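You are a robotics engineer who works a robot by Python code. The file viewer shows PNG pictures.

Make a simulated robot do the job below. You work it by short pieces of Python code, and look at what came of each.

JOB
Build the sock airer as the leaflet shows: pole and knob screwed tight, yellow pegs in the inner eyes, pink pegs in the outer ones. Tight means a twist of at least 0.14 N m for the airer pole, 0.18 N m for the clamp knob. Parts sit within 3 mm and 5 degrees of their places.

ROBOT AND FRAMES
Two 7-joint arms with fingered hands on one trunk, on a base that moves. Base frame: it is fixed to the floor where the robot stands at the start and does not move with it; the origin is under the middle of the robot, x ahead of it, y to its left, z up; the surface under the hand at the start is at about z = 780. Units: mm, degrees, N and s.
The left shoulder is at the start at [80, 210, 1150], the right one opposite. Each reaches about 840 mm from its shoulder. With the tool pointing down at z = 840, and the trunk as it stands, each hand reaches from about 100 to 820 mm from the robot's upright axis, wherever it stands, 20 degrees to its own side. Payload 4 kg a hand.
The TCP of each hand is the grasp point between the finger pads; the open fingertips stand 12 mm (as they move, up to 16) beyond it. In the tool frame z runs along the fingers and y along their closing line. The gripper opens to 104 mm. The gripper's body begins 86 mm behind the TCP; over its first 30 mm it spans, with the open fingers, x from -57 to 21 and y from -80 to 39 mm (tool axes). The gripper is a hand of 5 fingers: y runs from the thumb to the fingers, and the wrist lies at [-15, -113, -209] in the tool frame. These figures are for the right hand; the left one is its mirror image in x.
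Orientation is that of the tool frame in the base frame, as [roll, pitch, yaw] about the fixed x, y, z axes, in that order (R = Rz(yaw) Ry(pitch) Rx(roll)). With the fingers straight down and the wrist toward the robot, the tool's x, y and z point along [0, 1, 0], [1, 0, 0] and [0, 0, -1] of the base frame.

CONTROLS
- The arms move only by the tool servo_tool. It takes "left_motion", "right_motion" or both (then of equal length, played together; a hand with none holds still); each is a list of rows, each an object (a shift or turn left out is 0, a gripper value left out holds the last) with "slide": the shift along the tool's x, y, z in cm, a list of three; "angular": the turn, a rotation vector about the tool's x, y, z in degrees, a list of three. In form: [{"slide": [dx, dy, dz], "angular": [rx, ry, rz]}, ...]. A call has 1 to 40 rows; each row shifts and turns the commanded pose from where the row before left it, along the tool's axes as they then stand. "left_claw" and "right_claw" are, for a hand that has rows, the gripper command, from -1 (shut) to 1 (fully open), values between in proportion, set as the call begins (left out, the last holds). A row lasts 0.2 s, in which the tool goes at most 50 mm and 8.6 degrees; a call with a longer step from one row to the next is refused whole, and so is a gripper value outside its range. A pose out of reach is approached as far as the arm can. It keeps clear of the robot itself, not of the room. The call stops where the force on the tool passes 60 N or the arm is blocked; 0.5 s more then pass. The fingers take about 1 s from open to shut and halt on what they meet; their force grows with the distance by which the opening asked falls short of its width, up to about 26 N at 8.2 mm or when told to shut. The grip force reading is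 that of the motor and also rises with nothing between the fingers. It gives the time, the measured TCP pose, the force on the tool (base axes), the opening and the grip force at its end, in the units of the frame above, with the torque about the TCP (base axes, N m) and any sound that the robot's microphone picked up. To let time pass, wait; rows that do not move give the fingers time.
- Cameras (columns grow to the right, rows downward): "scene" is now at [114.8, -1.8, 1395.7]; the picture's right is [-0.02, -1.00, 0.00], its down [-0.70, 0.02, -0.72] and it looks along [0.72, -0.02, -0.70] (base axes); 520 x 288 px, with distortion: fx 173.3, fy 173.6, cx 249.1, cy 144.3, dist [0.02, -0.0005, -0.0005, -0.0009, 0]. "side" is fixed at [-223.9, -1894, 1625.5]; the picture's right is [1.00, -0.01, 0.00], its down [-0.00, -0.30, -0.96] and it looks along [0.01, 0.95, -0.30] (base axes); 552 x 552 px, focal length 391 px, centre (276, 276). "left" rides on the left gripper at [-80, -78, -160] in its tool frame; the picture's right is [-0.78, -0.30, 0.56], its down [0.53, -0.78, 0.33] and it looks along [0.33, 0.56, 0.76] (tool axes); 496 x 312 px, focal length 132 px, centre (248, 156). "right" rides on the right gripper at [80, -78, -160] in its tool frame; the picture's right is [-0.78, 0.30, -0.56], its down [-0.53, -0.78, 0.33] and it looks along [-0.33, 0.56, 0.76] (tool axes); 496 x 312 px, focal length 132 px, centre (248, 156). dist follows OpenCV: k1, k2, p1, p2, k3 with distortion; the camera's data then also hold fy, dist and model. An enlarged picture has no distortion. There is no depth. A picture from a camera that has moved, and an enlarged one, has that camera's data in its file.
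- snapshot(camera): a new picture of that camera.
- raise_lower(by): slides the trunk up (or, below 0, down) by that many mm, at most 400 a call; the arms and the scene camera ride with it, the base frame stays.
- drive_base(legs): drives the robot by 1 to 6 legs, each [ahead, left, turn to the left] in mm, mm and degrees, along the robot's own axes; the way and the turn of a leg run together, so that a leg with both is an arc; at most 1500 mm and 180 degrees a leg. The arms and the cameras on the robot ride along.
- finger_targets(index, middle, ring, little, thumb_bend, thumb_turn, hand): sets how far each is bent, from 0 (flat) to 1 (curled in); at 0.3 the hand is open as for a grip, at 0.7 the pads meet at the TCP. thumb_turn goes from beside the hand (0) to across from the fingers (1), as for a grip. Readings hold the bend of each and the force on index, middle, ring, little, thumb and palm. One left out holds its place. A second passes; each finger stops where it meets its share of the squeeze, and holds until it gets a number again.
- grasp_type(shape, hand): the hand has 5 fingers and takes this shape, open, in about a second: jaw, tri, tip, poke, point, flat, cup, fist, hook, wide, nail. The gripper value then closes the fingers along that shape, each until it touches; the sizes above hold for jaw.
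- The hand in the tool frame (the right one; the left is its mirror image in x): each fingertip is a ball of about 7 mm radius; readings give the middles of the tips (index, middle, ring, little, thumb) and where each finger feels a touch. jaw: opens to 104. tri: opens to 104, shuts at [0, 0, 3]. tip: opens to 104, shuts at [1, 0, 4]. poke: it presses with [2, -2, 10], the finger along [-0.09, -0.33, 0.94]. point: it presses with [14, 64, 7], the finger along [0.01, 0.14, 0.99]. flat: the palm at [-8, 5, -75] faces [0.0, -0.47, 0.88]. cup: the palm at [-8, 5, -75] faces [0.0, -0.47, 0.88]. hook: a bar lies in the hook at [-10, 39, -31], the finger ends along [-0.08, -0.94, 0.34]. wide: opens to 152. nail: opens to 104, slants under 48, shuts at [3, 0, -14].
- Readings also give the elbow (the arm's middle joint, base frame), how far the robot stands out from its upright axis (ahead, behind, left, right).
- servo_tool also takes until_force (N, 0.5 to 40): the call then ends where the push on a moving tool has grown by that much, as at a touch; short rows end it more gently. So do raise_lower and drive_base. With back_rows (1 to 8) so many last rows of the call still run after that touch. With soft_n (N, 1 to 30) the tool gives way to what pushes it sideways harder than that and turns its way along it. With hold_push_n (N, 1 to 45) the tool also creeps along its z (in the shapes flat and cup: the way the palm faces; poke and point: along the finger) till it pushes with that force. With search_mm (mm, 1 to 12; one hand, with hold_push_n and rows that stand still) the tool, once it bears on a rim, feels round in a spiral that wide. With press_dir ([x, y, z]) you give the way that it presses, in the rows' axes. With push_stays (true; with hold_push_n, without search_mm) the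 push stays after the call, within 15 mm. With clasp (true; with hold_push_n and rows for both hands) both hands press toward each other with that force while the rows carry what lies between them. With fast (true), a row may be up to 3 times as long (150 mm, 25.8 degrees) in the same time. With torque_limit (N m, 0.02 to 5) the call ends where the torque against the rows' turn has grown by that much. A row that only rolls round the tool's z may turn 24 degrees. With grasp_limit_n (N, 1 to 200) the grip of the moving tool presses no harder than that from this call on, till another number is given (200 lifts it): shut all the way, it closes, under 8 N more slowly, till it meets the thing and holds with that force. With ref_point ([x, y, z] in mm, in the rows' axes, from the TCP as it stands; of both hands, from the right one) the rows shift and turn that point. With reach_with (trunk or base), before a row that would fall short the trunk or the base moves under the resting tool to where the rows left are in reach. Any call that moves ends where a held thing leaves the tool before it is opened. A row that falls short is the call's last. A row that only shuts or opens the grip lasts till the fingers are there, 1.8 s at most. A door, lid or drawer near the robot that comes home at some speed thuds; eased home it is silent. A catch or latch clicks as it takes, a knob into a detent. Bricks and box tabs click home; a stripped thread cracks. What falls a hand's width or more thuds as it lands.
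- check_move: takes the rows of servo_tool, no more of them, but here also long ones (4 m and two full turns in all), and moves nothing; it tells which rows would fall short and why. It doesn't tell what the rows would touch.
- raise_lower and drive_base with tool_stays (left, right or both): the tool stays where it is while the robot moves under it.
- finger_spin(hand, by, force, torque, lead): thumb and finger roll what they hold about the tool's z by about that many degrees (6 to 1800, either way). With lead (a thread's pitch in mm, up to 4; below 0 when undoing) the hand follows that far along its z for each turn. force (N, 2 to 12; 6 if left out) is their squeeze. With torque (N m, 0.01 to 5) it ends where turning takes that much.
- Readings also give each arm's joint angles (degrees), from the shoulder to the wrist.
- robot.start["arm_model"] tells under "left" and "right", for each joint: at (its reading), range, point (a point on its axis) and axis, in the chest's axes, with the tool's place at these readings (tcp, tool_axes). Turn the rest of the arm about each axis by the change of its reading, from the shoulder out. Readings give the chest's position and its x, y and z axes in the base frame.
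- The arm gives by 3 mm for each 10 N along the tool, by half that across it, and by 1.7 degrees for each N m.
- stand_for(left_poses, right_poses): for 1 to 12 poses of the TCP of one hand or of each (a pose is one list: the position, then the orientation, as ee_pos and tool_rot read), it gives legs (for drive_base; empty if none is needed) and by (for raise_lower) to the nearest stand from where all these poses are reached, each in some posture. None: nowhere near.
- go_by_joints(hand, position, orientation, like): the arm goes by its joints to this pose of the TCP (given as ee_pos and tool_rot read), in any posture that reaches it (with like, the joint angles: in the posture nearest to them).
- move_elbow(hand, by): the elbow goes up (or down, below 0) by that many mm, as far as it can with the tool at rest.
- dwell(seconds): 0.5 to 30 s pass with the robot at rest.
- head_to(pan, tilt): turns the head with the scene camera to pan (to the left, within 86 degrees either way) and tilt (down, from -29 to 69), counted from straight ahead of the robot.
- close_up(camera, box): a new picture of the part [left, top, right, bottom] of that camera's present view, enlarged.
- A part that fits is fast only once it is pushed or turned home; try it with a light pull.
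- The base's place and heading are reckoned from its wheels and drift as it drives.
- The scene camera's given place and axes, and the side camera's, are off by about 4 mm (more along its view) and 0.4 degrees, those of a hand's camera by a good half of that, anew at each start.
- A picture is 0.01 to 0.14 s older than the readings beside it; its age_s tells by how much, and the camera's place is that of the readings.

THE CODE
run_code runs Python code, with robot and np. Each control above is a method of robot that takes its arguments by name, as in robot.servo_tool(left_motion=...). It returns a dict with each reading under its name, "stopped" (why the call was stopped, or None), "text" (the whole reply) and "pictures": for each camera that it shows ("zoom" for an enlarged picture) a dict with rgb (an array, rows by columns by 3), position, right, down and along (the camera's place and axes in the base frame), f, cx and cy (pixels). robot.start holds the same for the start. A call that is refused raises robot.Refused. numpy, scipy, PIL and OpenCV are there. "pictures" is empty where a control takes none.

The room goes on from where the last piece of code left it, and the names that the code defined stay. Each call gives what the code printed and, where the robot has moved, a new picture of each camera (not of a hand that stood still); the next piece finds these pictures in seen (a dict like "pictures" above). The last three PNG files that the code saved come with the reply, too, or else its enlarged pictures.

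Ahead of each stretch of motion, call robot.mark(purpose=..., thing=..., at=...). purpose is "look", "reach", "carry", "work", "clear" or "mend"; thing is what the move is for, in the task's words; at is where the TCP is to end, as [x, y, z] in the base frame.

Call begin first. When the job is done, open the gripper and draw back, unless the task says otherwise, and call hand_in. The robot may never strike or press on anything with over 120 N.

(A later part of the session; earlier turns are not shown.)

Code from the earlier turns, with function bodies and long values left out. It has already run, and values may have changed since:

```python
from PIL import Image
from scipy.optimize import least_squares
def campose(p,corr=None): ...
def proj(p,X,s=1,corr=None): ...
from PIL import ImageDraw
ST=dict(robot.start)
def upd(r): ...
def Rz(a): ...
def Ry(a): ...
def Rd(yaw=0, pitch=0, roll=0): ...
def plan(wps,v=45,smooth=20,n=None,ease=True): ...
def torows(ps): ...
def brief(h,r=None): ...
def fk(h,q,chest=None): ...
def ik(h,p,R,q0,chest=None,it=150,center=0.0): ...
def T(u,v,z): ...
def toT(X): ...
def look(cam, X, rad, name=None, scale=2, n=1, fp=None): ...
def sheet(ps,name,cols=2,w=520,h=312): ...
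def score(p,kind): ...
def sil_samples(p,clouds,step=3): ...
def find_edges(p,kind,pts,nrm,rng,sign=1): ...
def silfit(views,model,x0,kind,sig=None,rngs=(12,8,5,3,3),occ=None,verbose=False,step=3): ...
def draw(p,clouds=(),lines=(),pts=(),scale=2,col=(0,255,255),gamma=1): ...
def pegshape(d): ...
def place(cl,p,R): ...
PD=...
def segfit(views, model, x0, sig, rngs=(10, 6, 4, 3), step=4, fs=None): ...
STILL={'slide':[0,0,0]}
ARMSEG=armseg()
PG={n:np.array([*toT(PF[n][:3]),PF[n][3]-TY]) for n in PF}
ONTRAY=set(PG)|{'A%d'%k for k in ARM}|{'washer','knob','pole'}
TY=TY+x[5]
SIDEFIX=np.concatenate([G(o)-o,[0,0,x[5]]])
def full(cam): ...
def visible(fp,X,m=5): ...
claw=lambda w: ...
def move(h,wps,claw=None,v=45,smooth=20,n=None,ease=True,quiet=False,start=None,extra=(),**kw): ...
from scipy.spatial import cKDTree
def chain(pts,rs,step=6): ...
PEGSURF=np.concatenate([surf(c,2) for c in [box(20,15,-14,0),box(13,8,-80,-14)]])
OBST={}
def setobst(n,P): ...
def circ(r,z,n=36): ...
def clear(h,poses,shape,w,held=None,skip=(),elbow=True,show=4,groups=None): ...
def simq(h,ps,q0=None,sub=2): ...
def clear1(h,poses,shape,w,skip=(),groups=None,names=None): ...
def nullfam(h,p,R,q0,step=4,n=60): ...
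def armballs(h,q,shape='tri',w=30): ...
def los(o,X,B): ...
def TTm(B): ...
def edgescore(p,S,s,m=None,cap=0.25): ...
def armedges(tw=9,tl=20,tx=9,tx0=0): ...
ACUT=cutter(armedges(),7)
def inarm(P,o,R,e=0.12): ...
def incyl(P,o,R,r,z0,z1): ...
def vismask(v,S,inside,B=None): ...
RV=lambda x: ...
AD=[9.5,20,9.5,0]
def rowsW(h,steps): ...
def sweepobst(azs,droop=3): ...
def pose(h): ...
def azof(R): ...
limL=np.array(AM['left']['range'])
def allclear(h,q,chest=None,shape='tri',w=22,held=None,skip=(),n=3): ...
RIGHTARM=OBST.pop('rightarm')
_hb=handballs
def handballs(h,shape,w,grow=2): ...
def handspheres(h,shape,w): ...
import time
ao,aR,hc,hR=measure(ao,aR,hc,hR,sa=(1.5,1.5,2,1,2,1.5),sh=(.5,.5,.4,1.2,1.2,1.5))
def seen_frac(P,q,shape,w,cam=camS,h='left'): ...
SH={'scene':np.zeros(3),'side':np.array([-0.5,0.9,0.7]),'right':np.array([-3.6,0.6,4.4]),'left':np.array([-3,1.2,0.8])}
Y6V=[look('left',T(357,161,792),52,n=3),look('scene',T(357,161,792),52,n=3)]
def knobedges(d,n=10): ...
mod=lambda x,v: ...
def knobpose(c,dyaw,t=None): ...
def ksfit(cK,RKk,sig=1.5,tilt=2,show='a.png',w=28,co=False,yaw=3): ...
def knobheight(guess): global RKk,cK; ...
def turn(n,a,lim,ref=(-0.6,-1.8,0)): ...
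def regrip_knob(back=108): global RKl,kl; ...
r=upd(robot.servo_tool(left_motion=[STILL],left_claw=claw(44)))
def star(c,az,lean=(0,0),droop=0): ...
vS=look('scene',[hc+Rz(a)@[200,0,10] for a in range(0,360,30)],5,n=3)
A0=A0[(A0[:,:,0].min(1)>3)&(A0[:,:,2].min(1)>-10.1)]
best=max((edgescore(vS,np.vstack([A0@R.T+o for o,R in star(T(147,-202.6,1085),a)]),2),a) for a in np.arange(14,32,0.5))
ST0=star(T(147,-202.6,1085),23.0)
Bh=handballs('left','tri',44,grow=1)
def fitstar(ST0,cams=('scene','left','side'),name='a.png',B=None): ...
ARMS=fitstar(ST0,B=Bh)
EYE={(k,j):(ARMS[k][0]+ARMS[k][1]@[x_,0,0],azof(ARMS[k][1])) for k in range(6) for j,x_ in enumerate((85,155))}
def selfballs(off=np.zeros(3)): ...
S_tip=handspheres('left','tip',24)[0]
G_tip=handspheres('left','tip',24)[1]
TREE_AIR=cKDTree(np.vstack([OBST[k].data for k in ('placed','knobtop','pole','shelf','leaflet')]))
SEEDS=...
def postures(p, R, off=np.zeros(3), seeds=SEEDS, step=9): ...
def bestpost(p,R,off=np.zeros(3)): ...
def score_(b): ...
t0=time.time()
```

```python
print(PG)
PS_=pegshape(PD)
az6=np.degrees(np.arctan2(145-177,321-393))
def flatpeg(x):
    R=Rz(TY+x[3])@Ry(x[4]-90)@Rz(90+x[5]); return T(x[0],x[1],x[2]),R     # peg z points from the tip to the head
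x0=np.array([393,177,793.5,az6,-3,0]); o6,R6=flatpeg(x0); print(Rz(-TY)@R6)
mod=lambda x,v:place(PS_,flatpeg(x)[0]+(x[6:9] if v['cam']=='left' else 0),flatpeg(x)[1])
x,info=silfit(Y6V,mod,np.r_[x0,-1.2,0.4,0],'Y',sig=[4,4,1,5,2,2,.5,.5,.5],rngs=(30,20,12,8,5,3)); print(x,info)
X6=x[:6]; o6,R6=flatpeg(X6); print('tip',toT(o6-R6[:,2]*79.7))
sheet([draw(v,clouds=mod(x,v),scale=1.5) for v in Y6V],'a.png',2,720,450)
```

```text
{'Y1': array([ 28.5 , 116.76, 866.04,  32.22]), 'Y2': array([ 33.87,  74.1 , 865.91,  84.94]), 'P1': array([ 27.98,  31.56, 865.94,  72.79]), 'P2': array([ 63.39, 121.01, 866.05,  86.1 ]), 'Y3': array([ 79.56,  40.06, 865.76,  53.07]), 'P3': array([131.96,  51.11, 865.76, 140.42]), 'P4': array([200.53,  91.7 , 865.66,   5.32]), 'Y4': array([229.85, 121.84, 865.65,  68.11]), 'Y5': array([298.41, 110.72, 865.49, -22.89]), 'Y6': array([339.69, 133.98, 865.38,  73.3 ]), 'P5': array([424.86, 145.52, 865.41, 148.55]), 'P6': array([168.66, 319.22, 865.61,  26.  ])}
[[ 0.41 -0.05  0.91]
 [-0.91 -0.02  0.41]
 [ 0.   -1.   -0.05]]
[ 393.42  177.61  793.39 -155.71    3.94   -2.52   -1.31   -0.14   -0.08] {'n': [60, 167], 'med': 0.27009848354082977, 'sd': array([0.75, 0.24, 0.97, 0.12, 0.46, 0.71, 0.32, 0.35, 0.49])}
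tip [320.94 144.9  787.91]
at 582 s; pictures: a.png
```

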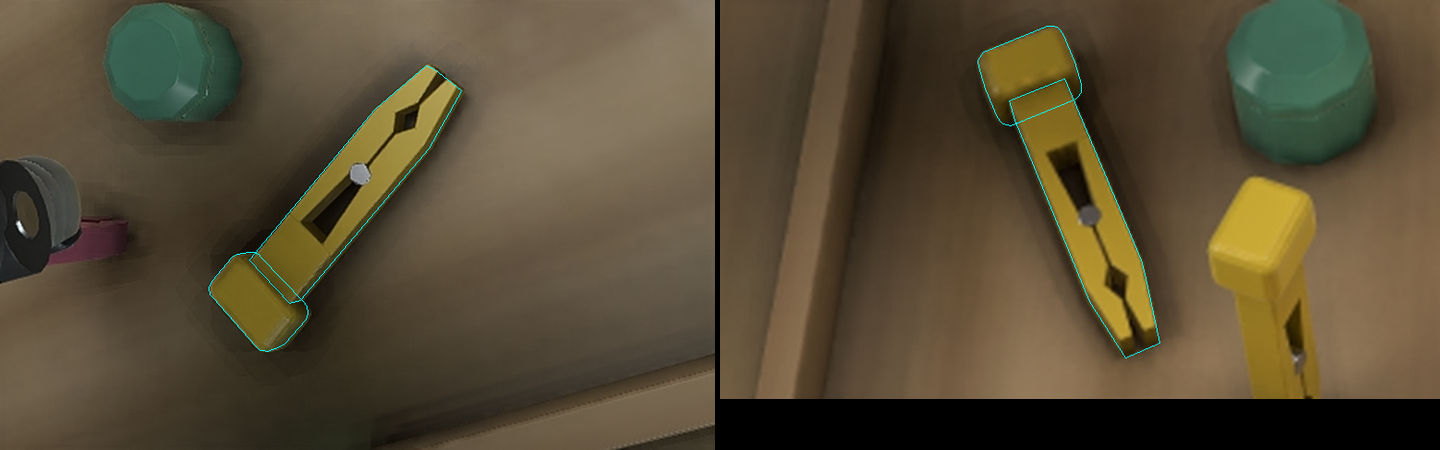

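```python
PADZ=3.5; HG=6.0   # pad centre lies HG under the head's top
def peggrasp(o,Rp,pinch,flip,roll,hg=HG):
    # o,Rp: top of the head and axes (x long, z up the peg)
    Rh=Rp@Rz((0 if pinch=='L' else 90)+180*flip)@Rd(0,0,roll); pad=o-Rp[:,2]*hg
    return pad-Rh@[0,-0.9,PADZ],Rh
def pegpose(n): return (T(*PG[n][:3]),Rz(TY+PG[n][3])) if n!='Y6' else (o6,R6)
setobst('Y6',toT(o6)+PEGSURF@(Rz(-TY)@R6).T)
for flip in (0,1):
  for a in range(-90,91,10):
    p_,R_=peggrasp(o6,R6,'L',flip,a,hg=7); tz=Rz(-TY)@R_[:,2]
    if tz[2]>-0.45: continue
    p_=p_+[0,0,2]
    c=clear('left',[(p_-R_[:,2]*d,R_) for d in (0,15,30,50,80)],'tip',30,skip=('Y6',),elbow=False,show=0); b=bestpost(p_,R_)
    print(flip,a,'tool z',np.round(tz,2),'y',np.round(Rz(-TY)@R_[:,1],2),[(n,k[0],k[1]) for n,k in c[:4]],round(score_(b)))
```

```text
0 30 tool z [-0.75 -0.36 -0.56] y [ 0.41 -0.91  0.04] [('wall', -91.2, 'wrist'), ('rails', -9.5, 'thumb'), ('P5', -5.5, 'index'), ('table', -4.5, 'curled')] -99
0 40 tool z [-0.64 -0.32 -0.69] y [ 0.41 -0.91  0.04] [('wall', -62.6, 'wrist'), ('rails', -10.0, 'thumb'), ('P5', -7.2, 'index'), ('table', -0.9, 'thumbtip')] -99
0 50 tool z [-0.52 -0.27 -0.81] y [ 0.41 -0.91  0.04] [('wall', -27.8, 'wrist'), ('rails', -8.5, 'thumb'), ('P5', -6.4, 'index'), ('table', -0.8, 'thumbtip')] -99
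0 60 tool z [-0.38 -0.22 -0.9 ] y [ 0.41 -0.91  0.04] [('P5', -9.7, 'index'), ('rails', -6.5, 'thumb'), ('table', -0.7, 'thumbtip'), ('wall', 12.2, 'wrist')] -99
0 70 tool z [-0.24 -0.15 -0.96] y [ 0.41 -0.91  0.04] [('P5', -11.1, 'curled'), ('rails', -4.9, 'thumb'), ('table', -0.7, 'thumbtip'), ('wall', 54.7, 'curled')] -99
0 80 tool z [-0.08 -0.08 -0.99] y [ 0.41 -0.91  0.04] [('P5', -6.7, 'curled'), ('rails', -3.5, 'thumb'), ('table', -0.7, 'thumbtip'), ('Y5', 77.1, 'index')] 12
0 90 tool z [ 0.08 -0.01 -1.  ] y [ 0.41 -0.91  0.04] [('P5', -6.3, 'curled'), ('rails', -2.5, 'thumb'), ('table', -0.7, 'thumbtip'), ('Y5', 62.9, 'index')] 34
1 -90 tool z [ 0.08 -0.01 -1.  ] y [-0.41  0.91 -0.04] [('P5', -5.3, 'thumb'), ('rails', -1.8, 'index'), ('table', -0.6, 'indextip'), ('wall', 40.9, 'camera')] -99
1 -80 tool z [-0.08 -0.08 -0.99] y [-0.41  0.91 -0.04] [('P5', -12.3, 'thumb'), ('rails', -3.1, 'index'), ('table', -0.6, 'indextip'), ('wall', 6.9, 'camera')] -99
1 -70 tool z [-0.24 -0.15 -0.96] y [-0.41  0.91 -0.04] [('wall', -30.6, 'camera'), ('P5', -14.7, 'thumb'), ('rails', -4.9, 'index'), ('table', -0.6, 'indextip')] -99
1 -60 tool z [-0.38 -0.22 -0.9 ] y [-0.41  0.91 -0.04] [('wall', -64.0, 'camera'), ('P5', -10.1, 'thumb'), ('rails', -7.0, 'index'), ('table', -0.6, 'indextip')] -99
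1 -50 tool z [-0.52 -0.27 -0.81] y [-0.41  0.91 -0.04] [('wall', -92.5, 'camera'), ('rails', -8.5, 'index'), ('P5', -8.0, 'thumb'), ('table', -0.5, 'indextip')] -99
1 -40 tool z [-0.64 -0.32 -0.69] y [-0.41  0.91 -0.04] [('wall', -124.5, 'wrist'), ('rails', -8.1, 'index'), ('P5', -6.5, 'thumb'), ('table', -0.5, 'indextip')] -99
1 -30 tool z [-0.75 -0.36 -0.56] y [-0.41  0.91 -0.04] [('wall', -156.9, 'wrist'), ('rails', -8.5, 'index'), ('P5', -6.3, 'thumb'), ('table', -0.4, 'indextip')] -99
at 582 s; pictures: none, as the robot has not moved
```

```python
def pegopts(n,gone=(),rolls=(-30,-20,-10,0,10,20,30),verbose=True):
    o,Rp=pegpose(n); out=[]
    for pinch in 'LS':
        w=29 if pinch=='L' else 24
        for flip in (0,1):
            yaw=(PG[n][3]+(0 if pinch=='L' else 90)+180*flip+190)%360-190
            if yaw>75 or yaw<-150: continue
            s=''
            for roll in rolls:
                p_,R_=peggrasp(o,Rp,pinch,flip,roll)
                c=clear1('left',[(p_+[0,0,d],R_) for d in (0,8,18,30)],'tip',w,skip=(n,)+tuple(gone)); b=bestpost(p_,R_); b2=bestpost(p_+[0,0,90],R_)
                out.append((pinch,flip,yaw,roll,c[0],min(score_(b),score_(b2)))); s+=' %5.1f%s/%d'%(c[0],(c[1] or '--')[:2],out[-1][-1])
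            if verbose: print(n,pinch,flip,'%5d'%yaw,s)
    return out
t0=time.time(); PO={}
Ys=['Y1','Y2','Y3','Y4','Y5','Y6']
for n in Ys[:5]: PO[n]=pegopts(n)
for n in ['P1','P2','P3','P4','P5','P6']: PO[n]=pegopts(n,gone=Ys)
print(time.time()-t0)
```

```text
Y1 L 0    32    0.5P2/2  -0.1P2/0  -0.8P2/-2  -1.6P2/-4  -2.3P2/0  -3.2P2/-2  -4.4P2/-12
Y1 L 1  -147   -3.9P2/-1  -3.0P2/11  -2.1P2/24  -1.3P2/37  -0.5P2/32   0.2P2/28   0.5P2/25
Y1 S 1   -57    6.9P2/14   6.9Y2/19   6.1Y2/5   5.1Y2/6   3.8Y2/2   2.5Y2/0   0.5Y2/1
Y2 L 1   -95    0.6P1/30   0.4P1/34   0.1P1/29  -0.2P1/14  -0.5P1/4  -1.0P1/9  -1.9Y1/2
Y2 S 1    -5    6.3P2/4  13.5P2/3  20.4P2/5  20.1Y3/0  18.1Y3/-7  15.8Y3/-8  12.6Y3/-3
Y3 L 0    53    7.8Y2/3  15.8Y2/1  18.6P3/-12  17.0P3/-25  14.5P3/-26  11.1P3/-24   7.5P3/-20
Y3 L 1  -126   10.4P3/-12  13.7P3/-9  16.2P3/-3  17.8P3/6  18.2P1/17  14.7P1/28  10.2P1/20
Y3 S 1   -36    6.5P3/24  13.6P3/20  13.5Y2/17  12.8Y2/16  12.3Y2/14  10.8P1/7   7.4P1/2
Y4 L 0    68   -1.8P4/6  -0.3P4/-3   1.0P4/-20   2.3P4/-28   2.9P4/-26   3.0P4/-10   3.1P4/-3
Y4 L 1  -111    3.5P4/16   3.5P4/25   2.9P4/34   1.8P4/36   0.5P4/43  -1.2P4/52  -3.1P4/48
Y4 S 1   -21   20.0P4/46  19.9P4/42  19.8P4/28  19.6P4/15  18.4P4/5  16.1P4/1  12.8P4/5
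Y5 L 0   -22   26.4Y4/57  25.6Y4/41  24.9Y4/25  24.2Y4/9  23.7Y4/-5  23.2Y4/-16  22.5Y4/-12
Y5 S 0    67   12.3Y4/-11  22.8Y4/-16  31.7Y4/-20  40.0Y4/-11  48.1Y4/1  50.9Y4/4  51.0Y4/-9
Y5 S 1  -112   51.7Y4/-99  51.7Y4/-99  51.8Y4/19  49.5Y4/32  44.6Y4/33  38.4Y4/39  31.1Y4/52
P1 L 0    72   49.5P2/-4  49.2P2/-5  49.0P2/-99  48.9P2/-99  48.8P2/-99  48.8P2/-28  48.9P2/-20
P1 L 1  -107   43.0P3/1  46.8P2/8  46.9P2/18  47.1P2/28  47.4P2/20  47.7P2/14  48.0P2/10
P1 S 1   -17   20.3P2/8  31.8P2/7  43.7P2/9  58.7P2/-3  63.9P3/-11  68.2P3/-12  68.6P3/-9
P2 L 1   -93    6.6ra/39   6.6ra/42   6.6ra/34   6.6ra/6   6.5ra/18   6.3ra/8   5.8ra/7
P2 S 1    -3   12.5ra/7  19.7ra/5  26.6ra/4  27.6ra/7  27.7ra/6  27.8ra/5  27.9ra/1
P3 L 1   -39   11.5P4/36  22.7P4/31  32.1P4/27  40.6P4/23  48.8P4/17  49.5P2/8  46.5P1/5
P3 S 0  -129   30.0P4/1  32.4P4/0  34.5P4/2  36.5P4/8  38.4P4/15  40.2P4/23  41.0P4/32
P3 S 1    50   20.6P2/14  32.1P2/5  37.6P4/-4  35.5P4/-16  33.0P4/-25  30.5P4/-20  28.0P4/-28
P4 L 0     5   43.2P3/27  42.0P3/14  39.8P3/1  37.3P3/-9  34.4P3/-15  30.9P3/-18  26.9P3/-20
P4 S 1   -84   45.0ra/35  44.9ra/42  44.9ra/46  44.8ra/42  44.7P3/39  38.2P3/36  31.0P3/30
P5 L 1   -31   47.5wa/6  61.0wa/27  62.2ra/35  62.3ra/32  62.3ra/34  62.4ra/38  62.4ra/30
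P5 S 0  -121   51.1wa/-99  58.4wa/-99  58.8ra/-99  58.8ra/-99  58.8ra/-99  58.7ra/-99  58.6ra/-99
P5 S 1    58   58.7ra/29  58.7ra/32  58.6ra/35  58.6ra/26  58.6ra/-99  58.6ra/-99  58.6ra/-99
P6 L 0    25   -5.7ra/25  -5.7ra/22  -5.6ra/21  -5.5ra/22  -5.5ra/24  -5.4ra/25  -5.4ra/22
P6 S 1   -64    5.8ra/32   5.7ra/34   5.6ra/30   5.0ra/25   4.3ra/22   3.1ra/20   1.6ra/19
41.22120809555054
at 582 s; pictures: none, as the robot has not moved
```

```python
def eyegrasp(key,pinch,roll,yawpref,dz=0):
    e_,az=EYE[key]; o=e_+[0,0,PD[2]+dz]
    fl=min((0,1),key=lambda f:abs((az+(0 if pinch=='L' else 90)+180*f-yawpref+180)%360-180))
    return peggrasp(o,Rz(TY+az),pinch,fl,roll)
JOBS=[('Y5','L',0,-15,(2,0),-36),('Y4','S',1,-15,(4,0),-6),('Y2','S',1,-15,(1,0),-6),('Y1','S',1,-20,(3,0),-66),('Y3','S',1,-5,(0,0),-66),('Y6','L',0,20,(5,0),-36),
      ('P3','L',1,-28,(5,1),-36),('P1','L',1,18,(4,1),-96),('P4','L',0,-20,(0,1),23),('P6','S',1,-20,(3,1),-66),('P5','L',1,-22,(2,1),-36),('P2','L',1,10,(1,1),-96)]
camR=np.array(full('right')['position'],float); camD=np.array(full('side')['position'],float); qRt=ST['right_joint angles']; RB=armballs('right',qRt,'tri',71); fR=full('right')
for n,pinch,flip,roll,key,yp in JOBS:
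    p_,R_=eyegrasp(key,pinch,roll,yp,dz=72); P=postures(p_,R_); P=[a for a in P if score_(a)>0]; e_=EYE[key][0]; pts=np.array([e_,e_+[0,0,8],e_+[0,0,30]])
    vs=[seen_frac(pts,a[0],'tip',20).all() for a in P]; b=max(P,key=score_) if P else None
    p2,R2=eyegrasp(key,pinch,roll,yp); c=clear1('left',[(p2,R2)],'tip',30)
    Cc=[(toT(e_)[0]<240) and los(camD,e_+[0,0,5],RB)>0, los(camR,e_+[0,0,5],RB[:-30][np.linalg.norm(RB[:-30,:3]-camR,axis=1)>60])>0, visible(fR,pts).all()]
    print(n,key,pinch,roll,'n',len(P),'best',round(score_(b)),None if b is None else np.round(b[0]),'scene seen in',sum(vs),'side/right',Cc,'seat clr',c)
```

```text
Traceback (most recent call last):
  File "code280", line 11, in <module>
    p2,R2=eyegrasp(key,pinch,roll,yp); c=clear1('left',[(p2,R2)],'tip',30)
                                         ~~~~~~^^^^^^^^^^^^^^^^^^^^^^^^^^^
  File "code92", line 8, in clear1
    d=t.query(Y,distance_upper_bound=90)[0]-rr; i=d.argmin()
                                                  ~~~~~~~~^^
ValueError: attempt to get argmin of an empty sequence
at 582 s; pictures: none, as the robot has not moved
```

```python
for n,pinch,flip,roll,key,yp in JOBS:
    p_,R_=eyegrasp(key,pinch,roll,yp,dz=72); P=postures(p_,R_); P=[a for a in P if score_(a)>0]; e_=EYE[key][0]; pts=np.array([e_,e_+[0,0,8],e_+[0,0,30]])
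    vs=[seen_frac(pts,a[0],'tip',20).all() for a in P]; b=max(P,key=score_) if P else None
    p2,R2=eyegrasp(key,pinch,roll,yp); c=clear('left',[(p2,R2)],'tip',30,elbow=False,show=0,groups=['thumb','index','curled','palm','wrist','camera'])[:2]
    Cc=[bool((toT(e_)[0]<240) and los(camD,e_+[0,0,5],RB)>0), bool(visible(fR,pts).all())]
    print(n,key,pinch,roll,'n',len(P),'best',round(score_(b)),None if b is None else np.round(b[0]),'scene seen in',int(sum(vs)),'side/right',Cc,'seat clr',[(a,b_[0],b_[1]) for a,b_ in c])
```

```text
Y5 (2, 0) L -15 n 12 best 26 [ -3.  96. -65. 106.  71. -89.  76.] scene seen in 12 side/right [True, False] seat clr [('placed', 12.7, 'index'), ('hub', 45.8, 'index')]
Y4 (4, 0) S -15 n 21 best 25 [-41.  99. -76.  53.  53. -90.  87.] scene seen in 12 side/right [True, True] seat clr [('placed', 19.2, 'index'), ('knobtop', 37.0, 'curled')]
Y2 (1, 0) S -15 n 11 best 21 [  4. 103. -72. 101.  68. -92.  93.] scene seen in 11 side/right [True, False] seat clr [('placed', 18.5, 'index'), ('hub', 75.0, 'index')]
Y1 (3, 0) S -20 n 20 best 37 [-20.  87. -60.  79.  78. -77.  35.] scene seen in 20 side/right [True, True] seat clr [('placed', 18.9, 'index'), ('knobtop', 32.0, 'curled')]
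Y3 (0, 0) S -5 n 29 best 24 [-16.  83. -38.  59.  60. -91.  -4.] scene seen in 29 side/right [False, True] seat clr [('placed', 18.6, 'index'), ('hub', 73.4, 'thumb')]
Y6 (5, 0) L 20 n 23 best 25 [-47.  98. -66.  29.  36. -87.  26.] scene seen in 9 side/right [True, True] seat clr [('placed', 11.0, 'index'), ('hub', 46.3, 'thumb')]
P3 (5, 1) L -28 n 29 best 12 [-38.  95. -35.  14.  54. -64.  17.] scene seen in 29 side/right [False, True] seat clr [('placed', 13.7, 'index'), ('hub', 109.3, 'thumb')]
P1 (4, 1) L 18 n 19 best 21 [-50. 102. -81.  26.  86. -64. -26.] scene seen in 19 side/right [True, True] seat clr [('placed', 13.5, 'index'), ('hub', 108.7, 'thumb')]
P4 (0, 1) L -20 n 25 best 23 [-12. 100. -78.  64.  54. -92. 101.] scene seen in 16 side/right [False, True] seat clr [('placed', 14.1, 'index'), ('hub', 108.7, 'thumb')]
P6 (3, 1) S -20 n 18 best 21 [-34.  79. -47.  81.  60. -88.  41.] scene seen in 18 side/right [False, False] seat clr [('placed', 18.8, 'index'), ('hub', 90.5, 'curled')]
P5 (2, 1) L -22 n 12 best 15 [ -0.  87. -56. 122.  70. -96.  85.] scene seen in 0 side/right [True, False] seat clr [('placed', 12.4, 'index'), ('hub', 109.5, 'index')]
P2 (1, 1) L 10 n 16 best 30 [ 21.  93. -63.  94. 101. -79. -24.] scene seen in 16 side/right [True, False] seat clr [('placed', 12.3, 'index'), ('shelf', 90.1, 'wrist')]
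at 582 s; pictures: none, as the robot has not moved
```

```python
PL=PD[6]; HUNG={}
def inpeg(P,o,R,e=0.3):
    Q=(P-o)@R; x,y,z=np.abs(Q[...,0]),np.abs(Q[...,1]),Q[...,2]
    return ((x<9.87-e)&(y<7.39-e)&(z<-e)&(z>-13.76+e))|((x<np.interp(z,[-PL,-PL+15.9],[3.82,6.45])-e)&(y<4-e)&(z<-5)&(z>-PL+e))
def ptvis(v,P,inside,B):
    o,_=campose(v); d=o-P; L=np.linalg.norm(d,axis=1); d/=L[:,None]; ds=np.concatenate([np.arange(1,10,0.75),np.arange(10,260,2.5)]); ok=np.ones(len(P),bool)
    if inside is not None: ok&=~inside(P[:,None]+d[:,None]*ds[None,:,None]).any(1)
    t=np.clip(((B[None,:,:3]-P[:,None])*d[:,None]).sum(2),0,(L-40)[:,None]); return ok&(np.linalg.norm(B[None,:,:3]-P[:,None]-t[...,None]*d[:,None],axis=2)>B[None,:,3]).all(1)
def mixfit(views,seg,sil,x0,sig,kind,rngs=(26,16,9,5,3),step=3,xp=None):
    x=np.array(x0,float); xp=np.zeros(len(x)) if xp is None else xp; sig=np.array(sig,float)
    for rng in rngs:
        D1=[];D2=[]
        for p in views:
            S=seg(x,p) if seg else []
            if len(S):
                uv=proj(p,S); I=[];Tt=[]; H,W=p['rgb'].shape[:2]
                for i in range(len(S)):
                    m=min(int(np.linalg.norm(uv[i,1]-uv[i,0])/4),40); I+=[i]*m; Tt+=list((np.arange(m)+.5)/max(m,1))
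                if I:
                    I=np.array(I); Tt=np.array(Tt)[:,None]; q=proj(p,S[I,0]*(1-Tt)+S[I,1]*Tt); e=uv[I,1]-uv[I,0]; e/=np.linalg.norm(e,axis=1,keepdims=True); n=np.stack([e[:,1],-e[:,0]],1)
                    e,g=find_edges(p,'E',q,n,min(rng,5)); D1.append((p,I[g],Tt[g],n[g],e[g]))
            cl=sil(x,p); Q=sil_samples(p,cl,step)
            if len(Q)==0: continue
            off=np.cumsum([0]+[len(c) for c in cl])[Q[:,0].astype(int)]; i=off+Q[:,1].astype(int); j=off+Q[:,2].astype(int); t=Q[:,3:4]; C=np.concatenate(cl)
            k=p['vis'](C[i]*(1-t)+C[j]*t,x)
            if k.sum()<3: continue
            e,g=find_edges(p,kind,Q[k,4:6],Q[k,6:8],rng); D2.append((p,i[k][g],j[k][g],t[k][g],Q[k,6:8][g],e[g]))
        def f(x):
            r=[(x-xp)/sig*3]
            for p,I,Tt,n,e in D1: S=seg(x,p); r.append(((proj(p,S[I,0]*(1-Tt)+S[I,1]*Tt)-e)*n).sum(1)/1.5)
            for p,i,j,t,n,e in D2: u=proj(p,np.concatenate(sil(x,p))); r.append((((u[i]*(1-t)+u[j]*t)-e)*n).sum(1)/1.5)
            return np.concatenate(r)
        nx=len(x); fs=max(0.7,rng/6)
        def rho(z):
            o=np.vstack([np.log1p(z),1/(1+z),-1/(1+z)**2]); o[0,:nx]=z[:nx]; o[1,:nx]=1; o[2,:nx]=0; return o
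        s=least_squares(f,x,loss=rho,f_scale=fs); x=s.x
    r=f(x)[len(x):]*1.5; J=s.jac
    for p,i,j,t,n,e in D2: p['E']=e
    return x,{'arm':{d[0]['cam']:len(d[1]) for d in D1},'peg':{d[0]['cam']:len(d[1]) for d in D2},'med':round(float(np.median(np.abs(r))),2),'sd':np.sqrt(np.diag(np.linalg.pinv(J.T@J)))*3}
def showfit(v,segs,clouds,s=1.3):
    im=draw(v,lines=segs,clouds=clouds,scale=s); return im
def peg_left(o,Rp,kind,w,sig=(2.5,2.5,1.2,.05,.05,3),name='a.png',others=(),rngs=(26,16,9,5,3),rad=16):
    # one peg in the left camera, in the hand's own reckoning; rotation about the head
    v=look('left',[o,o-Rp[:,2]*PL],rad,n=2); B=_hb('left','tip',w,-0.5); h=np.array([0,0,-7.])
    inside=(lambda P:np.any([inpeg(P,*pp,-1) for pp in others],0)) if others else None
    v['vis']=lambda P,x:ptvis(v,P,inside,B); ps=lambda x:(o+x[:3]+Rp@h-Rp@RV(x[3:])@h,Rp@RV(x[3:]))
    x,info=mixfit([v],None,lambda x,v:place(PS_,*ps(x)),np.zeros(6),sig,kind,rngs=rngs); o2,R2=ps(x); p,R=pose('left')
    print('peg: pad point in tool',R.T@(o2-R2[:,2]*HG-p),'top',toT(o2),'az %.1f'%azof(R2),'lean',np.degrees(Rz(-TY)@R2[:,2])[:2],info['peg'],info['med'],info['sd'])
    im=showfit(v,[],place(PS_,o2,R2))
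    if name: im.save(name)
    return o2,R2,im
def route(wps,v=45,smooth=40,held=None,skip=(),w=30,first=1,last=0):
    ps=plan([pose('left')]+wps,v=v,smooth=smooth); o=simq('left',ps,sub=1); Q=np.array([a[0] for a in o]); res={}
    for i in range(first,len(Q)-last):
        for c in allclear('left',Q[i],shape='tip',w=w,held=held,skip=skip,n=3):
            k=(c[1],c[2]=='link')
            if k not in res or c[0]<res[k][0]: res[k]=(c[0],c[1],c[2],i)
    t=robot.check_move(left_motion=torows(ps)[:40])['text'].split('\n')[0][:150]
    print(len(ps)-1,'rows;',t,'| e',round(max(a[1] for a in o),1),'end q',np.round(Q[-1]),'elbow',np.round(o[-1][2]),sorted(res.values())[:5]); return 'every row is in reach' in t,min(c[0] for c in res.values()) if res else 99
n,pinch,flip,roll,key,yp=JOBS[0]
pg,Rg=peggrasp(*pegpose(n),pinch,flip,roll); hov=(pg+[0,0,27]-Rz(TY)@[1.2,0,0],Rg); p,R=pose('left')
wps=[(p+[0,0,40],R),(T(185,-70,1160),Rd(TY-95,0,-5)),(T(245,70,1080),Rd(TY-50,0,-12)),(hov[0]+[0,0,45],Rg),hov]
route(wps,w=44)
```

```text
17 rows; every row is in reach | e 0.3 end q [ 30.  31. -46.  85.  38. -70.   1.] elbow [-43. 318. 983.] [(15, 'knobtop', 'indextip', 1), (20, 'Y5', 'indextip', 16), (23, 'shelf', 'wrist', 6), (26, 'pole', 'indextip', 1), (28, 'Y4', 'thumbtip', 16)]
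at 582 s; pictures: scene, side
```

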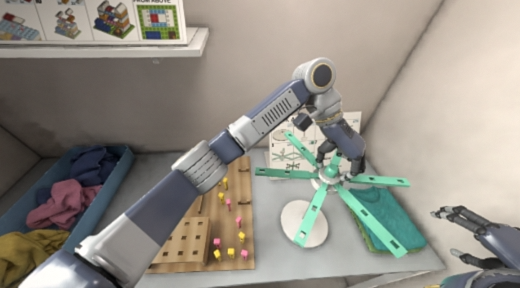

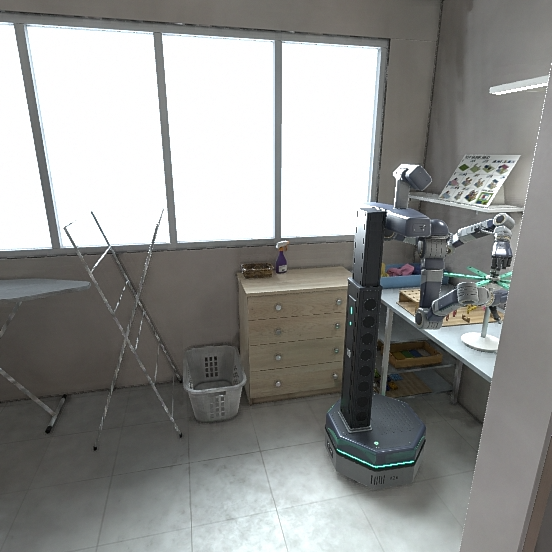

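```python
p,R=pose('left'); r=move('left',[(p+[0,0,38],R)],n=3,quiet=True); r=upd(robot.grasp_type(shape='tip',hand='left'))
wps=[(T(175,-70,1160),Rd(TY-95,0,-5)),(T(210,65,1085),Rd(TY-50,0,-12)),(hov[0]+[0,0,50],Rg),hov]
ok,c=route(wps,w=44,last=1); assert ok and c>20
robot.mark(purpose='reach',thing='yellow peg',at=pg.tolist())
r=move('left',wps,v=45,smooth=40,claw=claw(30)); assert not r['stopped']; print(r['left_fingertips'])
oP,RP=pegpose(n); oP,RP,im=peg_left(oP-Rz(TY)@[1.2,0,0],RP,'Y',30)
```

```text
17 rows; every row is in reach | e 0.2 end q [ 29.  31. -45.  85.  38. -71.   1.] elbow [-43. 316. 982.] [(20, 'knobtop', 'indextip', 1), (23, 'placed', 'indextip', 8), (30, 'pole', 'indextip', 1), (32, 'Y5', 'indextip', 15), (38, 'Y4', 'thumbtip', 15)]
Traceback (most recent call last):
  File "code283", line 3, in <module>
    ok,c=route(wps,w=44,last=1); assert ok and c>20
                                        ^^^^^^^^^^^
AssertionError
at 584 s; pictures: scene, left, side
```

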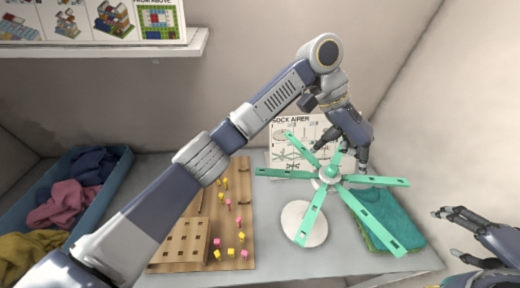

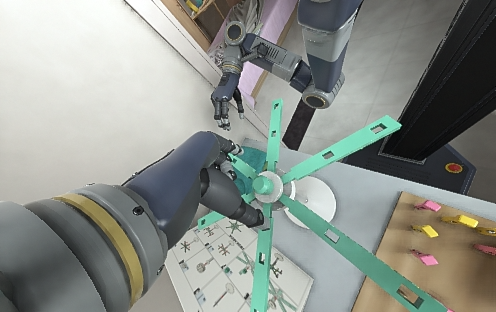

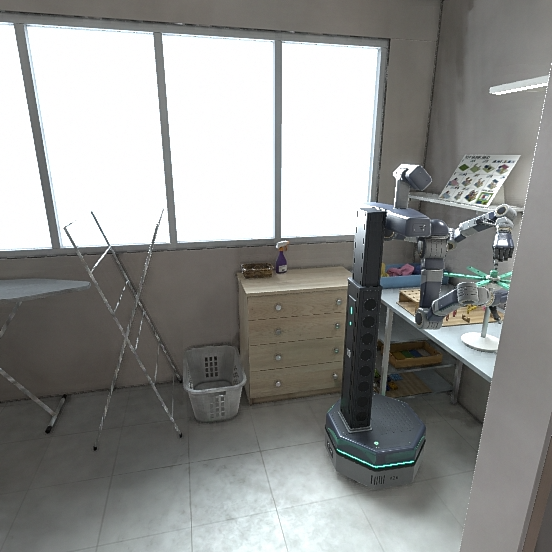

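```python
wps=[(T(175,-70,1166),Rd(TY-95,0,-5)),(T(205,75,1100),Rd(TY-50,0,-12)),(hov[0]+[0,0,50],Rg),hov]
ok,c=route(wps,w=44,last=1); assert ok and c>18
robot.mark(purpose='reach',thing='yellow peg',at=pg.tolist())
r=move('left',wps,v=45,smooth=40,claw=claw(30)); assert not r['stopped']; print(r['left_fingertips'])
oP,RP=pegpose(n); oP,RP,im=peg_left(oP-Rz(TY)@[1.2,0,0],RP,'Y',30)
```

```text
17 rows; every row is in reach | e 0.1 end q [ 29.  31. -45.  85.  38. -71.   1.] elbow [-43. 316. 982.] [(21, 'knobtop', 'indextip', 1), (26, 'placed', 'indextip', 8), (32, 'Y5', 'indextip', 15), (32, 'pole', 'indextip', 1), (38, 'Y4', 'thumbtip', 15)]
17 rows; err [-0.2  -0.55  0.04] [ 0.17 -0.14 -0.05]
left t 590.1 pos [852.3, 76.7, 890.5] rot [179.9, 14.8, 76.9] F [-0.3, -0.3, 0.6] T [0.01, 0.02, 0.0] open 31.8 grip 0.0 ff [0.1, 0.1, 0.0, 0.1, 0.0, 0.1] q [28.6, 30.2, -43.9, 85.9, 37.1, -71.0, -0.1] elbow [480.7, 220.4, 978.5] stopped None
  > left joints allow a turn about the tool's z of: [110.0, -160.0]
[[-1.1, 22.4, 3.9], [8.3, -3.9, -47.0], [24.6, -5.9, -55.1], [36.4, -8.3, -61.2], [0.7, -23.3, 3.2]]
peg: pad point in tool [ 6.88 -2.04 29.84] top [295.89 110.58 865.3 ] az -22.9 lean [ 0. -0.] {'left': 77} 0.21 [0.56 0.19 1.14 0.05 0.05 1.48]
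at 590 s; pictures: scene, left, side, a.png
```

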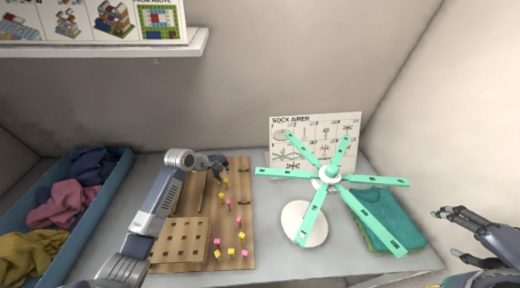

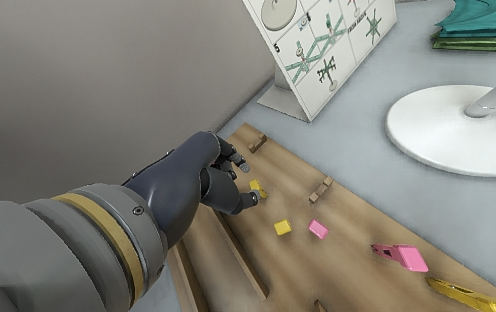

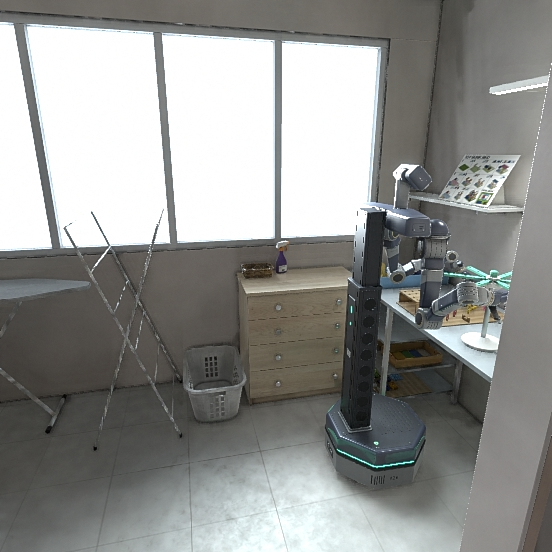

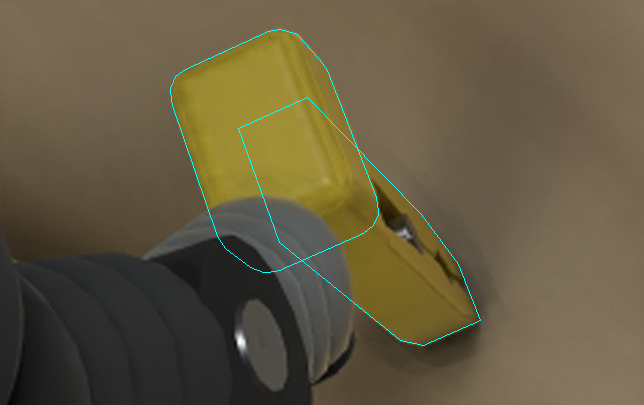

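```python
def down_to_peg():
    global oP,RP,pg,Rg
    pg,Rg=peggrasp(oP,RP,pinch,flip,roll); pg=pg+Rg[:,1]*-0.3; p,R=pose('left'); d=pg-p
    seq=[(p,R)]+[(p+np.r_[d[:2]*a,d[2]*b],Rg) for a,b in ((0.6,0.15),(1,0.45),(1,0.8),(1,1))]
    r=upd(robot.servo_tool(left_motion=torows(seq))); print(r['left_fingertips'][0],r['left_fingertips'][4],r['left_opening'],r.get('left_touch'),r['stopped'],r.get('heard'))
    oP,RP,im=peg_left(oP,RP,n[0],ST['left_opening'],sig=(1.5,1.5,1,.05,.05,1),name=None,others=OTH())
    sheet([im,look('scene',oP,30,n=2)],'a.png',2,640,400)
OTH=lambda:[pegpose(m) for m in ONTRAY if m!=n and m[0] in 'YP']
down_to_peg()
```

```text
[-1.1, 22.4, 3.9] [0.7, -23.3, 3.2] 31.8 None None None
peg: pad point in tool [-0.09 -0.85  3.03] top [296.34 110.32 865.3 ] az -22.9 lean [ 0. -0.] {'left': 91} 0.16 [0.45 0.15 0.83 0.05 0.05 0.75]
at 591 s; pictures: scene, left, side, a.png
```

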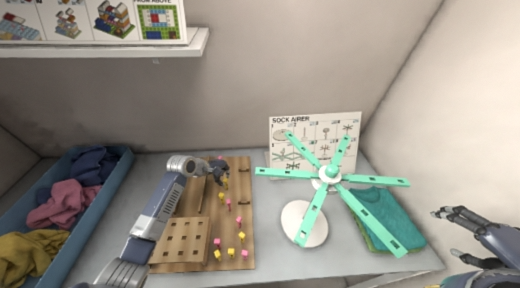

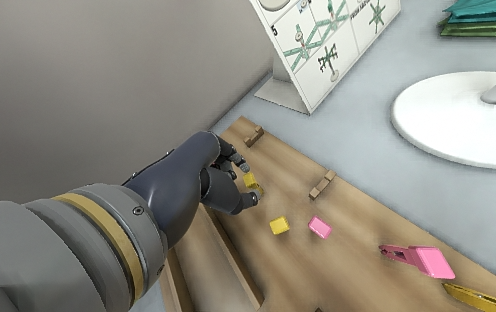

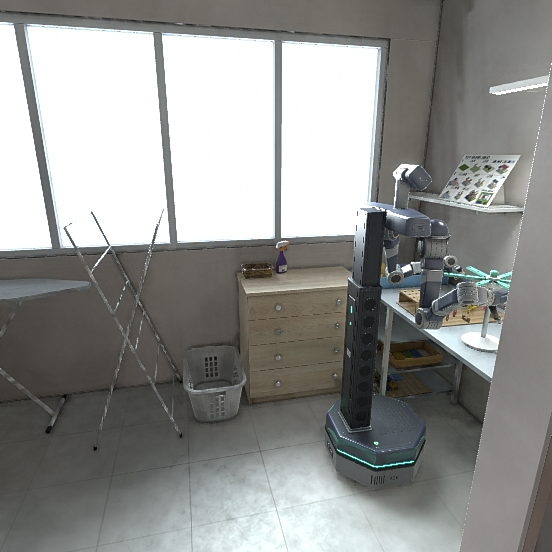

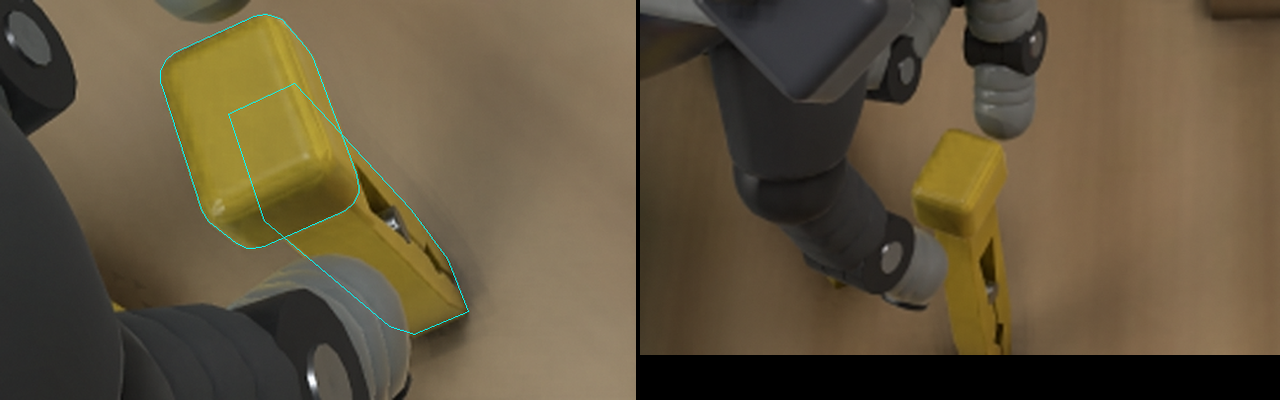

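```python
def pinch_lift(f=5,lift=30):
    global oP,RP,tP
    r=upd(robot.servo_tool(left_motion=[STILL],left_claw=-1,grasp_limit_n=f))
    for i in range(3):
        if min(ST['left_finger forces'][0],ST['left_finger forces'][4])>0.55*f: break
        r=upd(robot.servo_tool(left_motion=[STILL]*2))
    print(i,r['left_finger forces'],r['left_opening'],r['left_fingertips'][0],r['left_fingertips'][4],r.get('left_touch'),r.get('heard'))
    assert min(ST['left_finger forces'][0],ST['left_finger forces'][4])>1.5
    p,R=pose('left'); tP=(R.T@(oP-p),R.T@RP); robot.mark(purpose='carry',thing=('yellow' if n[0]=='Y' else 'pink')+' peg into its eye',at=eyegrasp(key,pinch,roll,yp)[0].tolist())
    ONTRAY.discard(n); OBST.pop(n,None)
    r=upd(robot.servo_tool(left_motion=rowsW('left',[(0,0,lift*a) for a in (0.2,0.45,0.35)]))); print(r['left_finger forces'],r['left_opening'],r['left_fingertips'][0],r['left_fingertips'][4],r.get('heard'))
    p,R=pose('left'); oP,RP,im=peg_left(p+R@tP[0],R@tP[1],n[0],18,sig=(1.2,1.5,.7,4,4,4),name=None,others=OTH(),rngs=(40,26,16,9,5,3),rad=20); tP=(R.T@(oP-p),R.T@RP)
    sheet([im,look('scene',[oP,oP-RP[:,2]*80],25,n=2)],'a.png',2,640,400)
pinch_lift()
```

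```text
0 [3.9, 0.0, 0.1, 0.1, 4.0, 0.1] 19.0 [-0.8, 14.7, 4.1] [0.2, -16.9, 2.0] [[-1.3, 8.9, 3.9], None, None, None, [0.2, -11.6, 1.2]] None
[4.0, 0.1, 0.1, 0.0, 3.9, 0.0] 19.0 [-0.8, 14.7, 4.1] [0.2, -16.9, 2.0] None
peg: pad point in tool [-0.31 -0.73  3.49] top [295.06 110.64 893.83] az -23.0 lean [ 1.56 -1.01] {'left': 91} 0.22 [0.4  0.15 0.66 0.92 3.46 1.47]
at 594 s; pictures: scene, left, side, a.png
```

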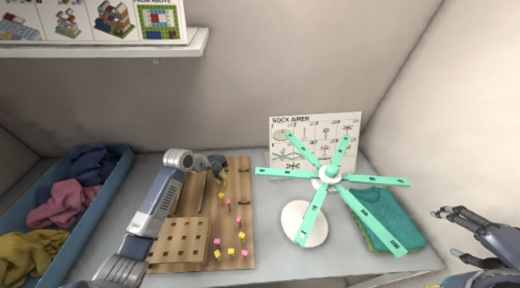

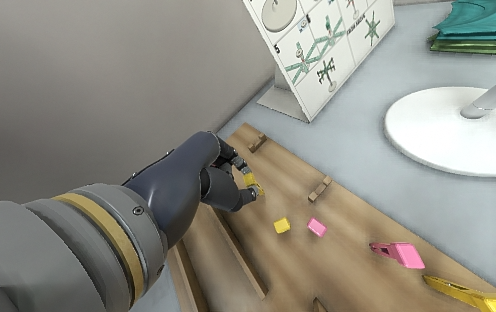

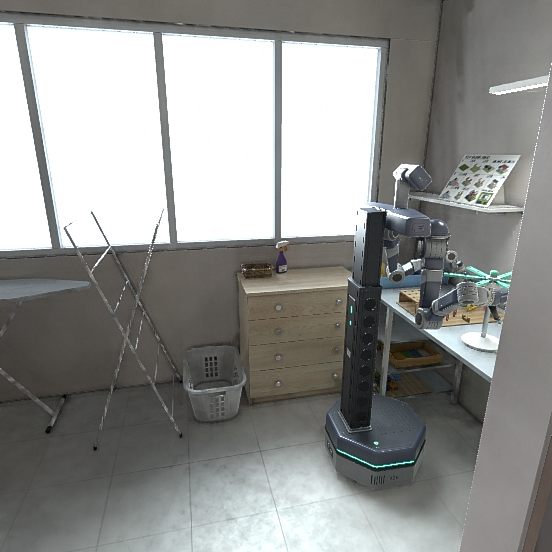

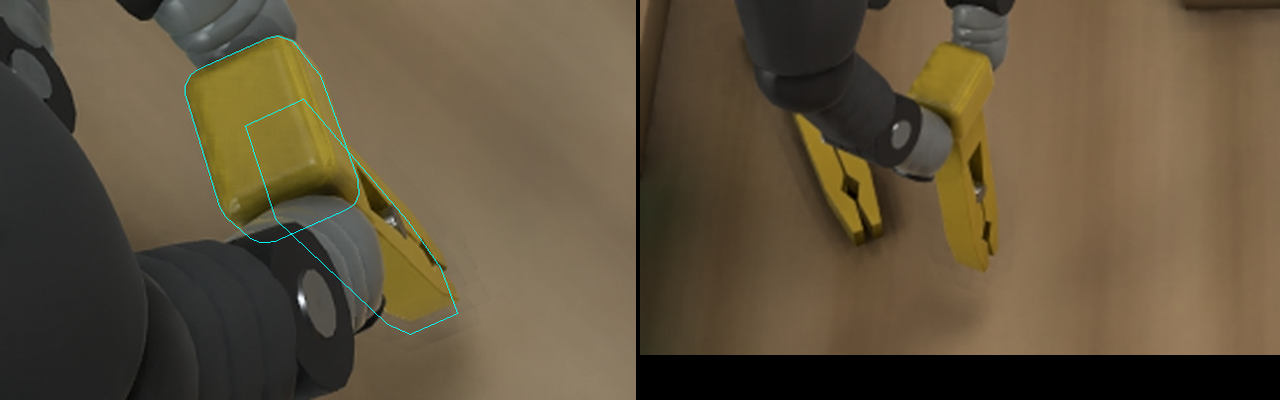

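```python
v=look('left',[oP,oP-RP[:,2]*PL],20,n=2); cl=place(PS_,oP,RP); Q=sil_samples(v,cl,3); off=np.cumsum([0]+[len(c) for c in cl])[Q[:,0].astype(int)]; C=np.concatenate(cl); X3=C[off+Q[:,1].astype(int)]*(1-Q[:,3:4])+C[off+Q[:,2].astype(int)]*Q[:,3:4]
ims=[]
for g in (-0.5,-2.5):
    B=_hb('left','tip',18,g); k=ptvis(v,X3,None,B); im=draw(v,scale=1.5); d=ImageDraw.Draw(im); o_=campose(v)[0]
    for s_ in B:
        u=proj(v,s_[:3],1.5); rr=s_[3]*v['f']*1.5/((s_[:3]-o_)@np.array(v['along'])); 
        if rr<200: d.ellipse([u[0]-rr,u[1]-rr,u[0]+rr,u[1]+rr],outline=(255,80,80))
    for q,kk in zip(Q,k): d.ellipse([q[4]*1.5-2,q[5]*1.5-2,q[4]*1.5+2,q[5]*1.5+2],fill=(0,255,255) if kk else (0,0,255))
    ims.append(im)
sheet(ims,'a.png',2,720,470)
```

```text
Traceback (most recent call last):
  File "code287", line 7, in <module>
    if rr<200: d.ellipse([u[0]-rr,u[1]-rr,u[0]+rr,u[1]+rr],outline=(255,80,80))
               ~~~~~~~~~^^^^^^^^^^^^^^^^^^^^^^^^^^^^^^^^^^^^^^^^^^^^^^^^^^^^^^^
ValueError: x1 must be greater than or equal to x0
at 594 s; pictures: 3002_zoom.png, 3003_zoom.png
```

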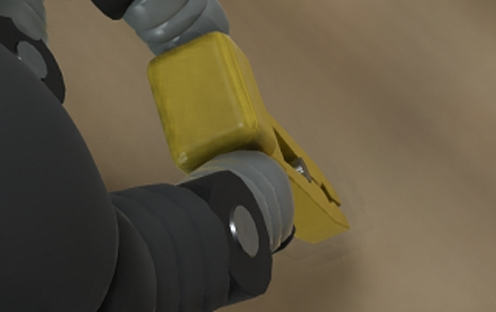

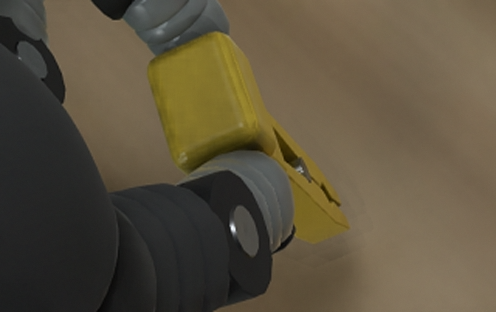

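```python
ims=[]
for g in (-0.5,-2.5):
    B=_hb('left','tip',18,g); k=ptvis(v,X3,None,B); im=draw(v,scale=1.5); d=ImageDraw.Draw(im); o_=campose(v)[0]
    for s_ in B:
        u=proj(v,s_[:3],1.5); rr=s_[3]*v['f']*1.5/((s_[:3]-o_)@np.array(v['along'])); 
        if 0<rr<200: d.ellipse([u[0]-rr,u[1]-rr,u[0]+rr,u[1]+rr],outline=(255,80,80))
    for q,kk in zip(Q,k): d.ellipse([q[4]*1.5-2,q[5]*1.5-2,q[4]*1.5+2,q[5]*1.5+2],fill=(0,255,255) if kk else (0,0,255))
    ims.append(im)
sheet(ims,'a.png',2,720,470)
```

```text
at 594 s; pictures: a.png
```

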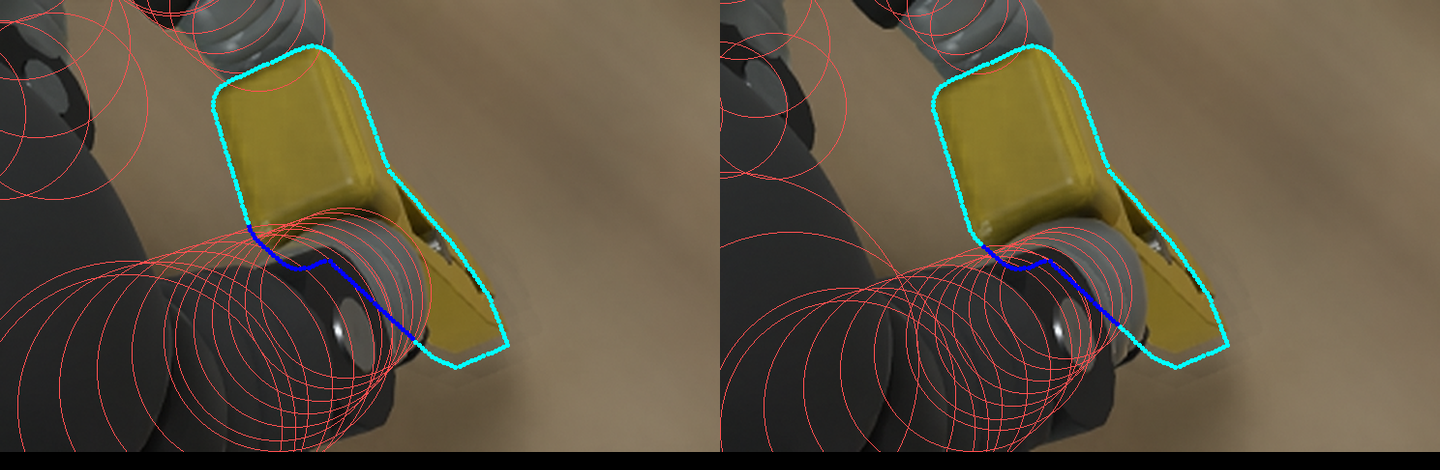

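```python
sc=score(v,'Y'); print([ (tuple(np.round(v['rgb'][y,x])),round(sc[y,x],2)) for x,y in ((195,95),(305,215),(295,160),(360,215),(400,100),(250,190))])
Image.fromarray(np.clip(sc*200+30,0,255).astype(np.uint8)).resize((992,624)).save('a.png')
```

```text
[((np.float64(136.0), np.float64(119.0), np.float64(44.0)), np.float64(0.53)), ((np.float64(124.0), np.float64(104.0), np.float64(36.0)), np.float64(0.6)), ((np.float64(60.0), np.float64(52.0), np.float64(26.0)), np.float64(0.23)), ((np.float64(132.0), np.float64(116.0), np.float64(93.0)), np.float64(-0.28)), ((np.float64(111.0), np.float64(95.0), np.float64(74.0)), np.float64(-0.25)), ((np.float64(60.0), np.float64(64.0), np.float64(62.0)), np.float64(-0.52))]
at 594 s; pictures: a.png
```

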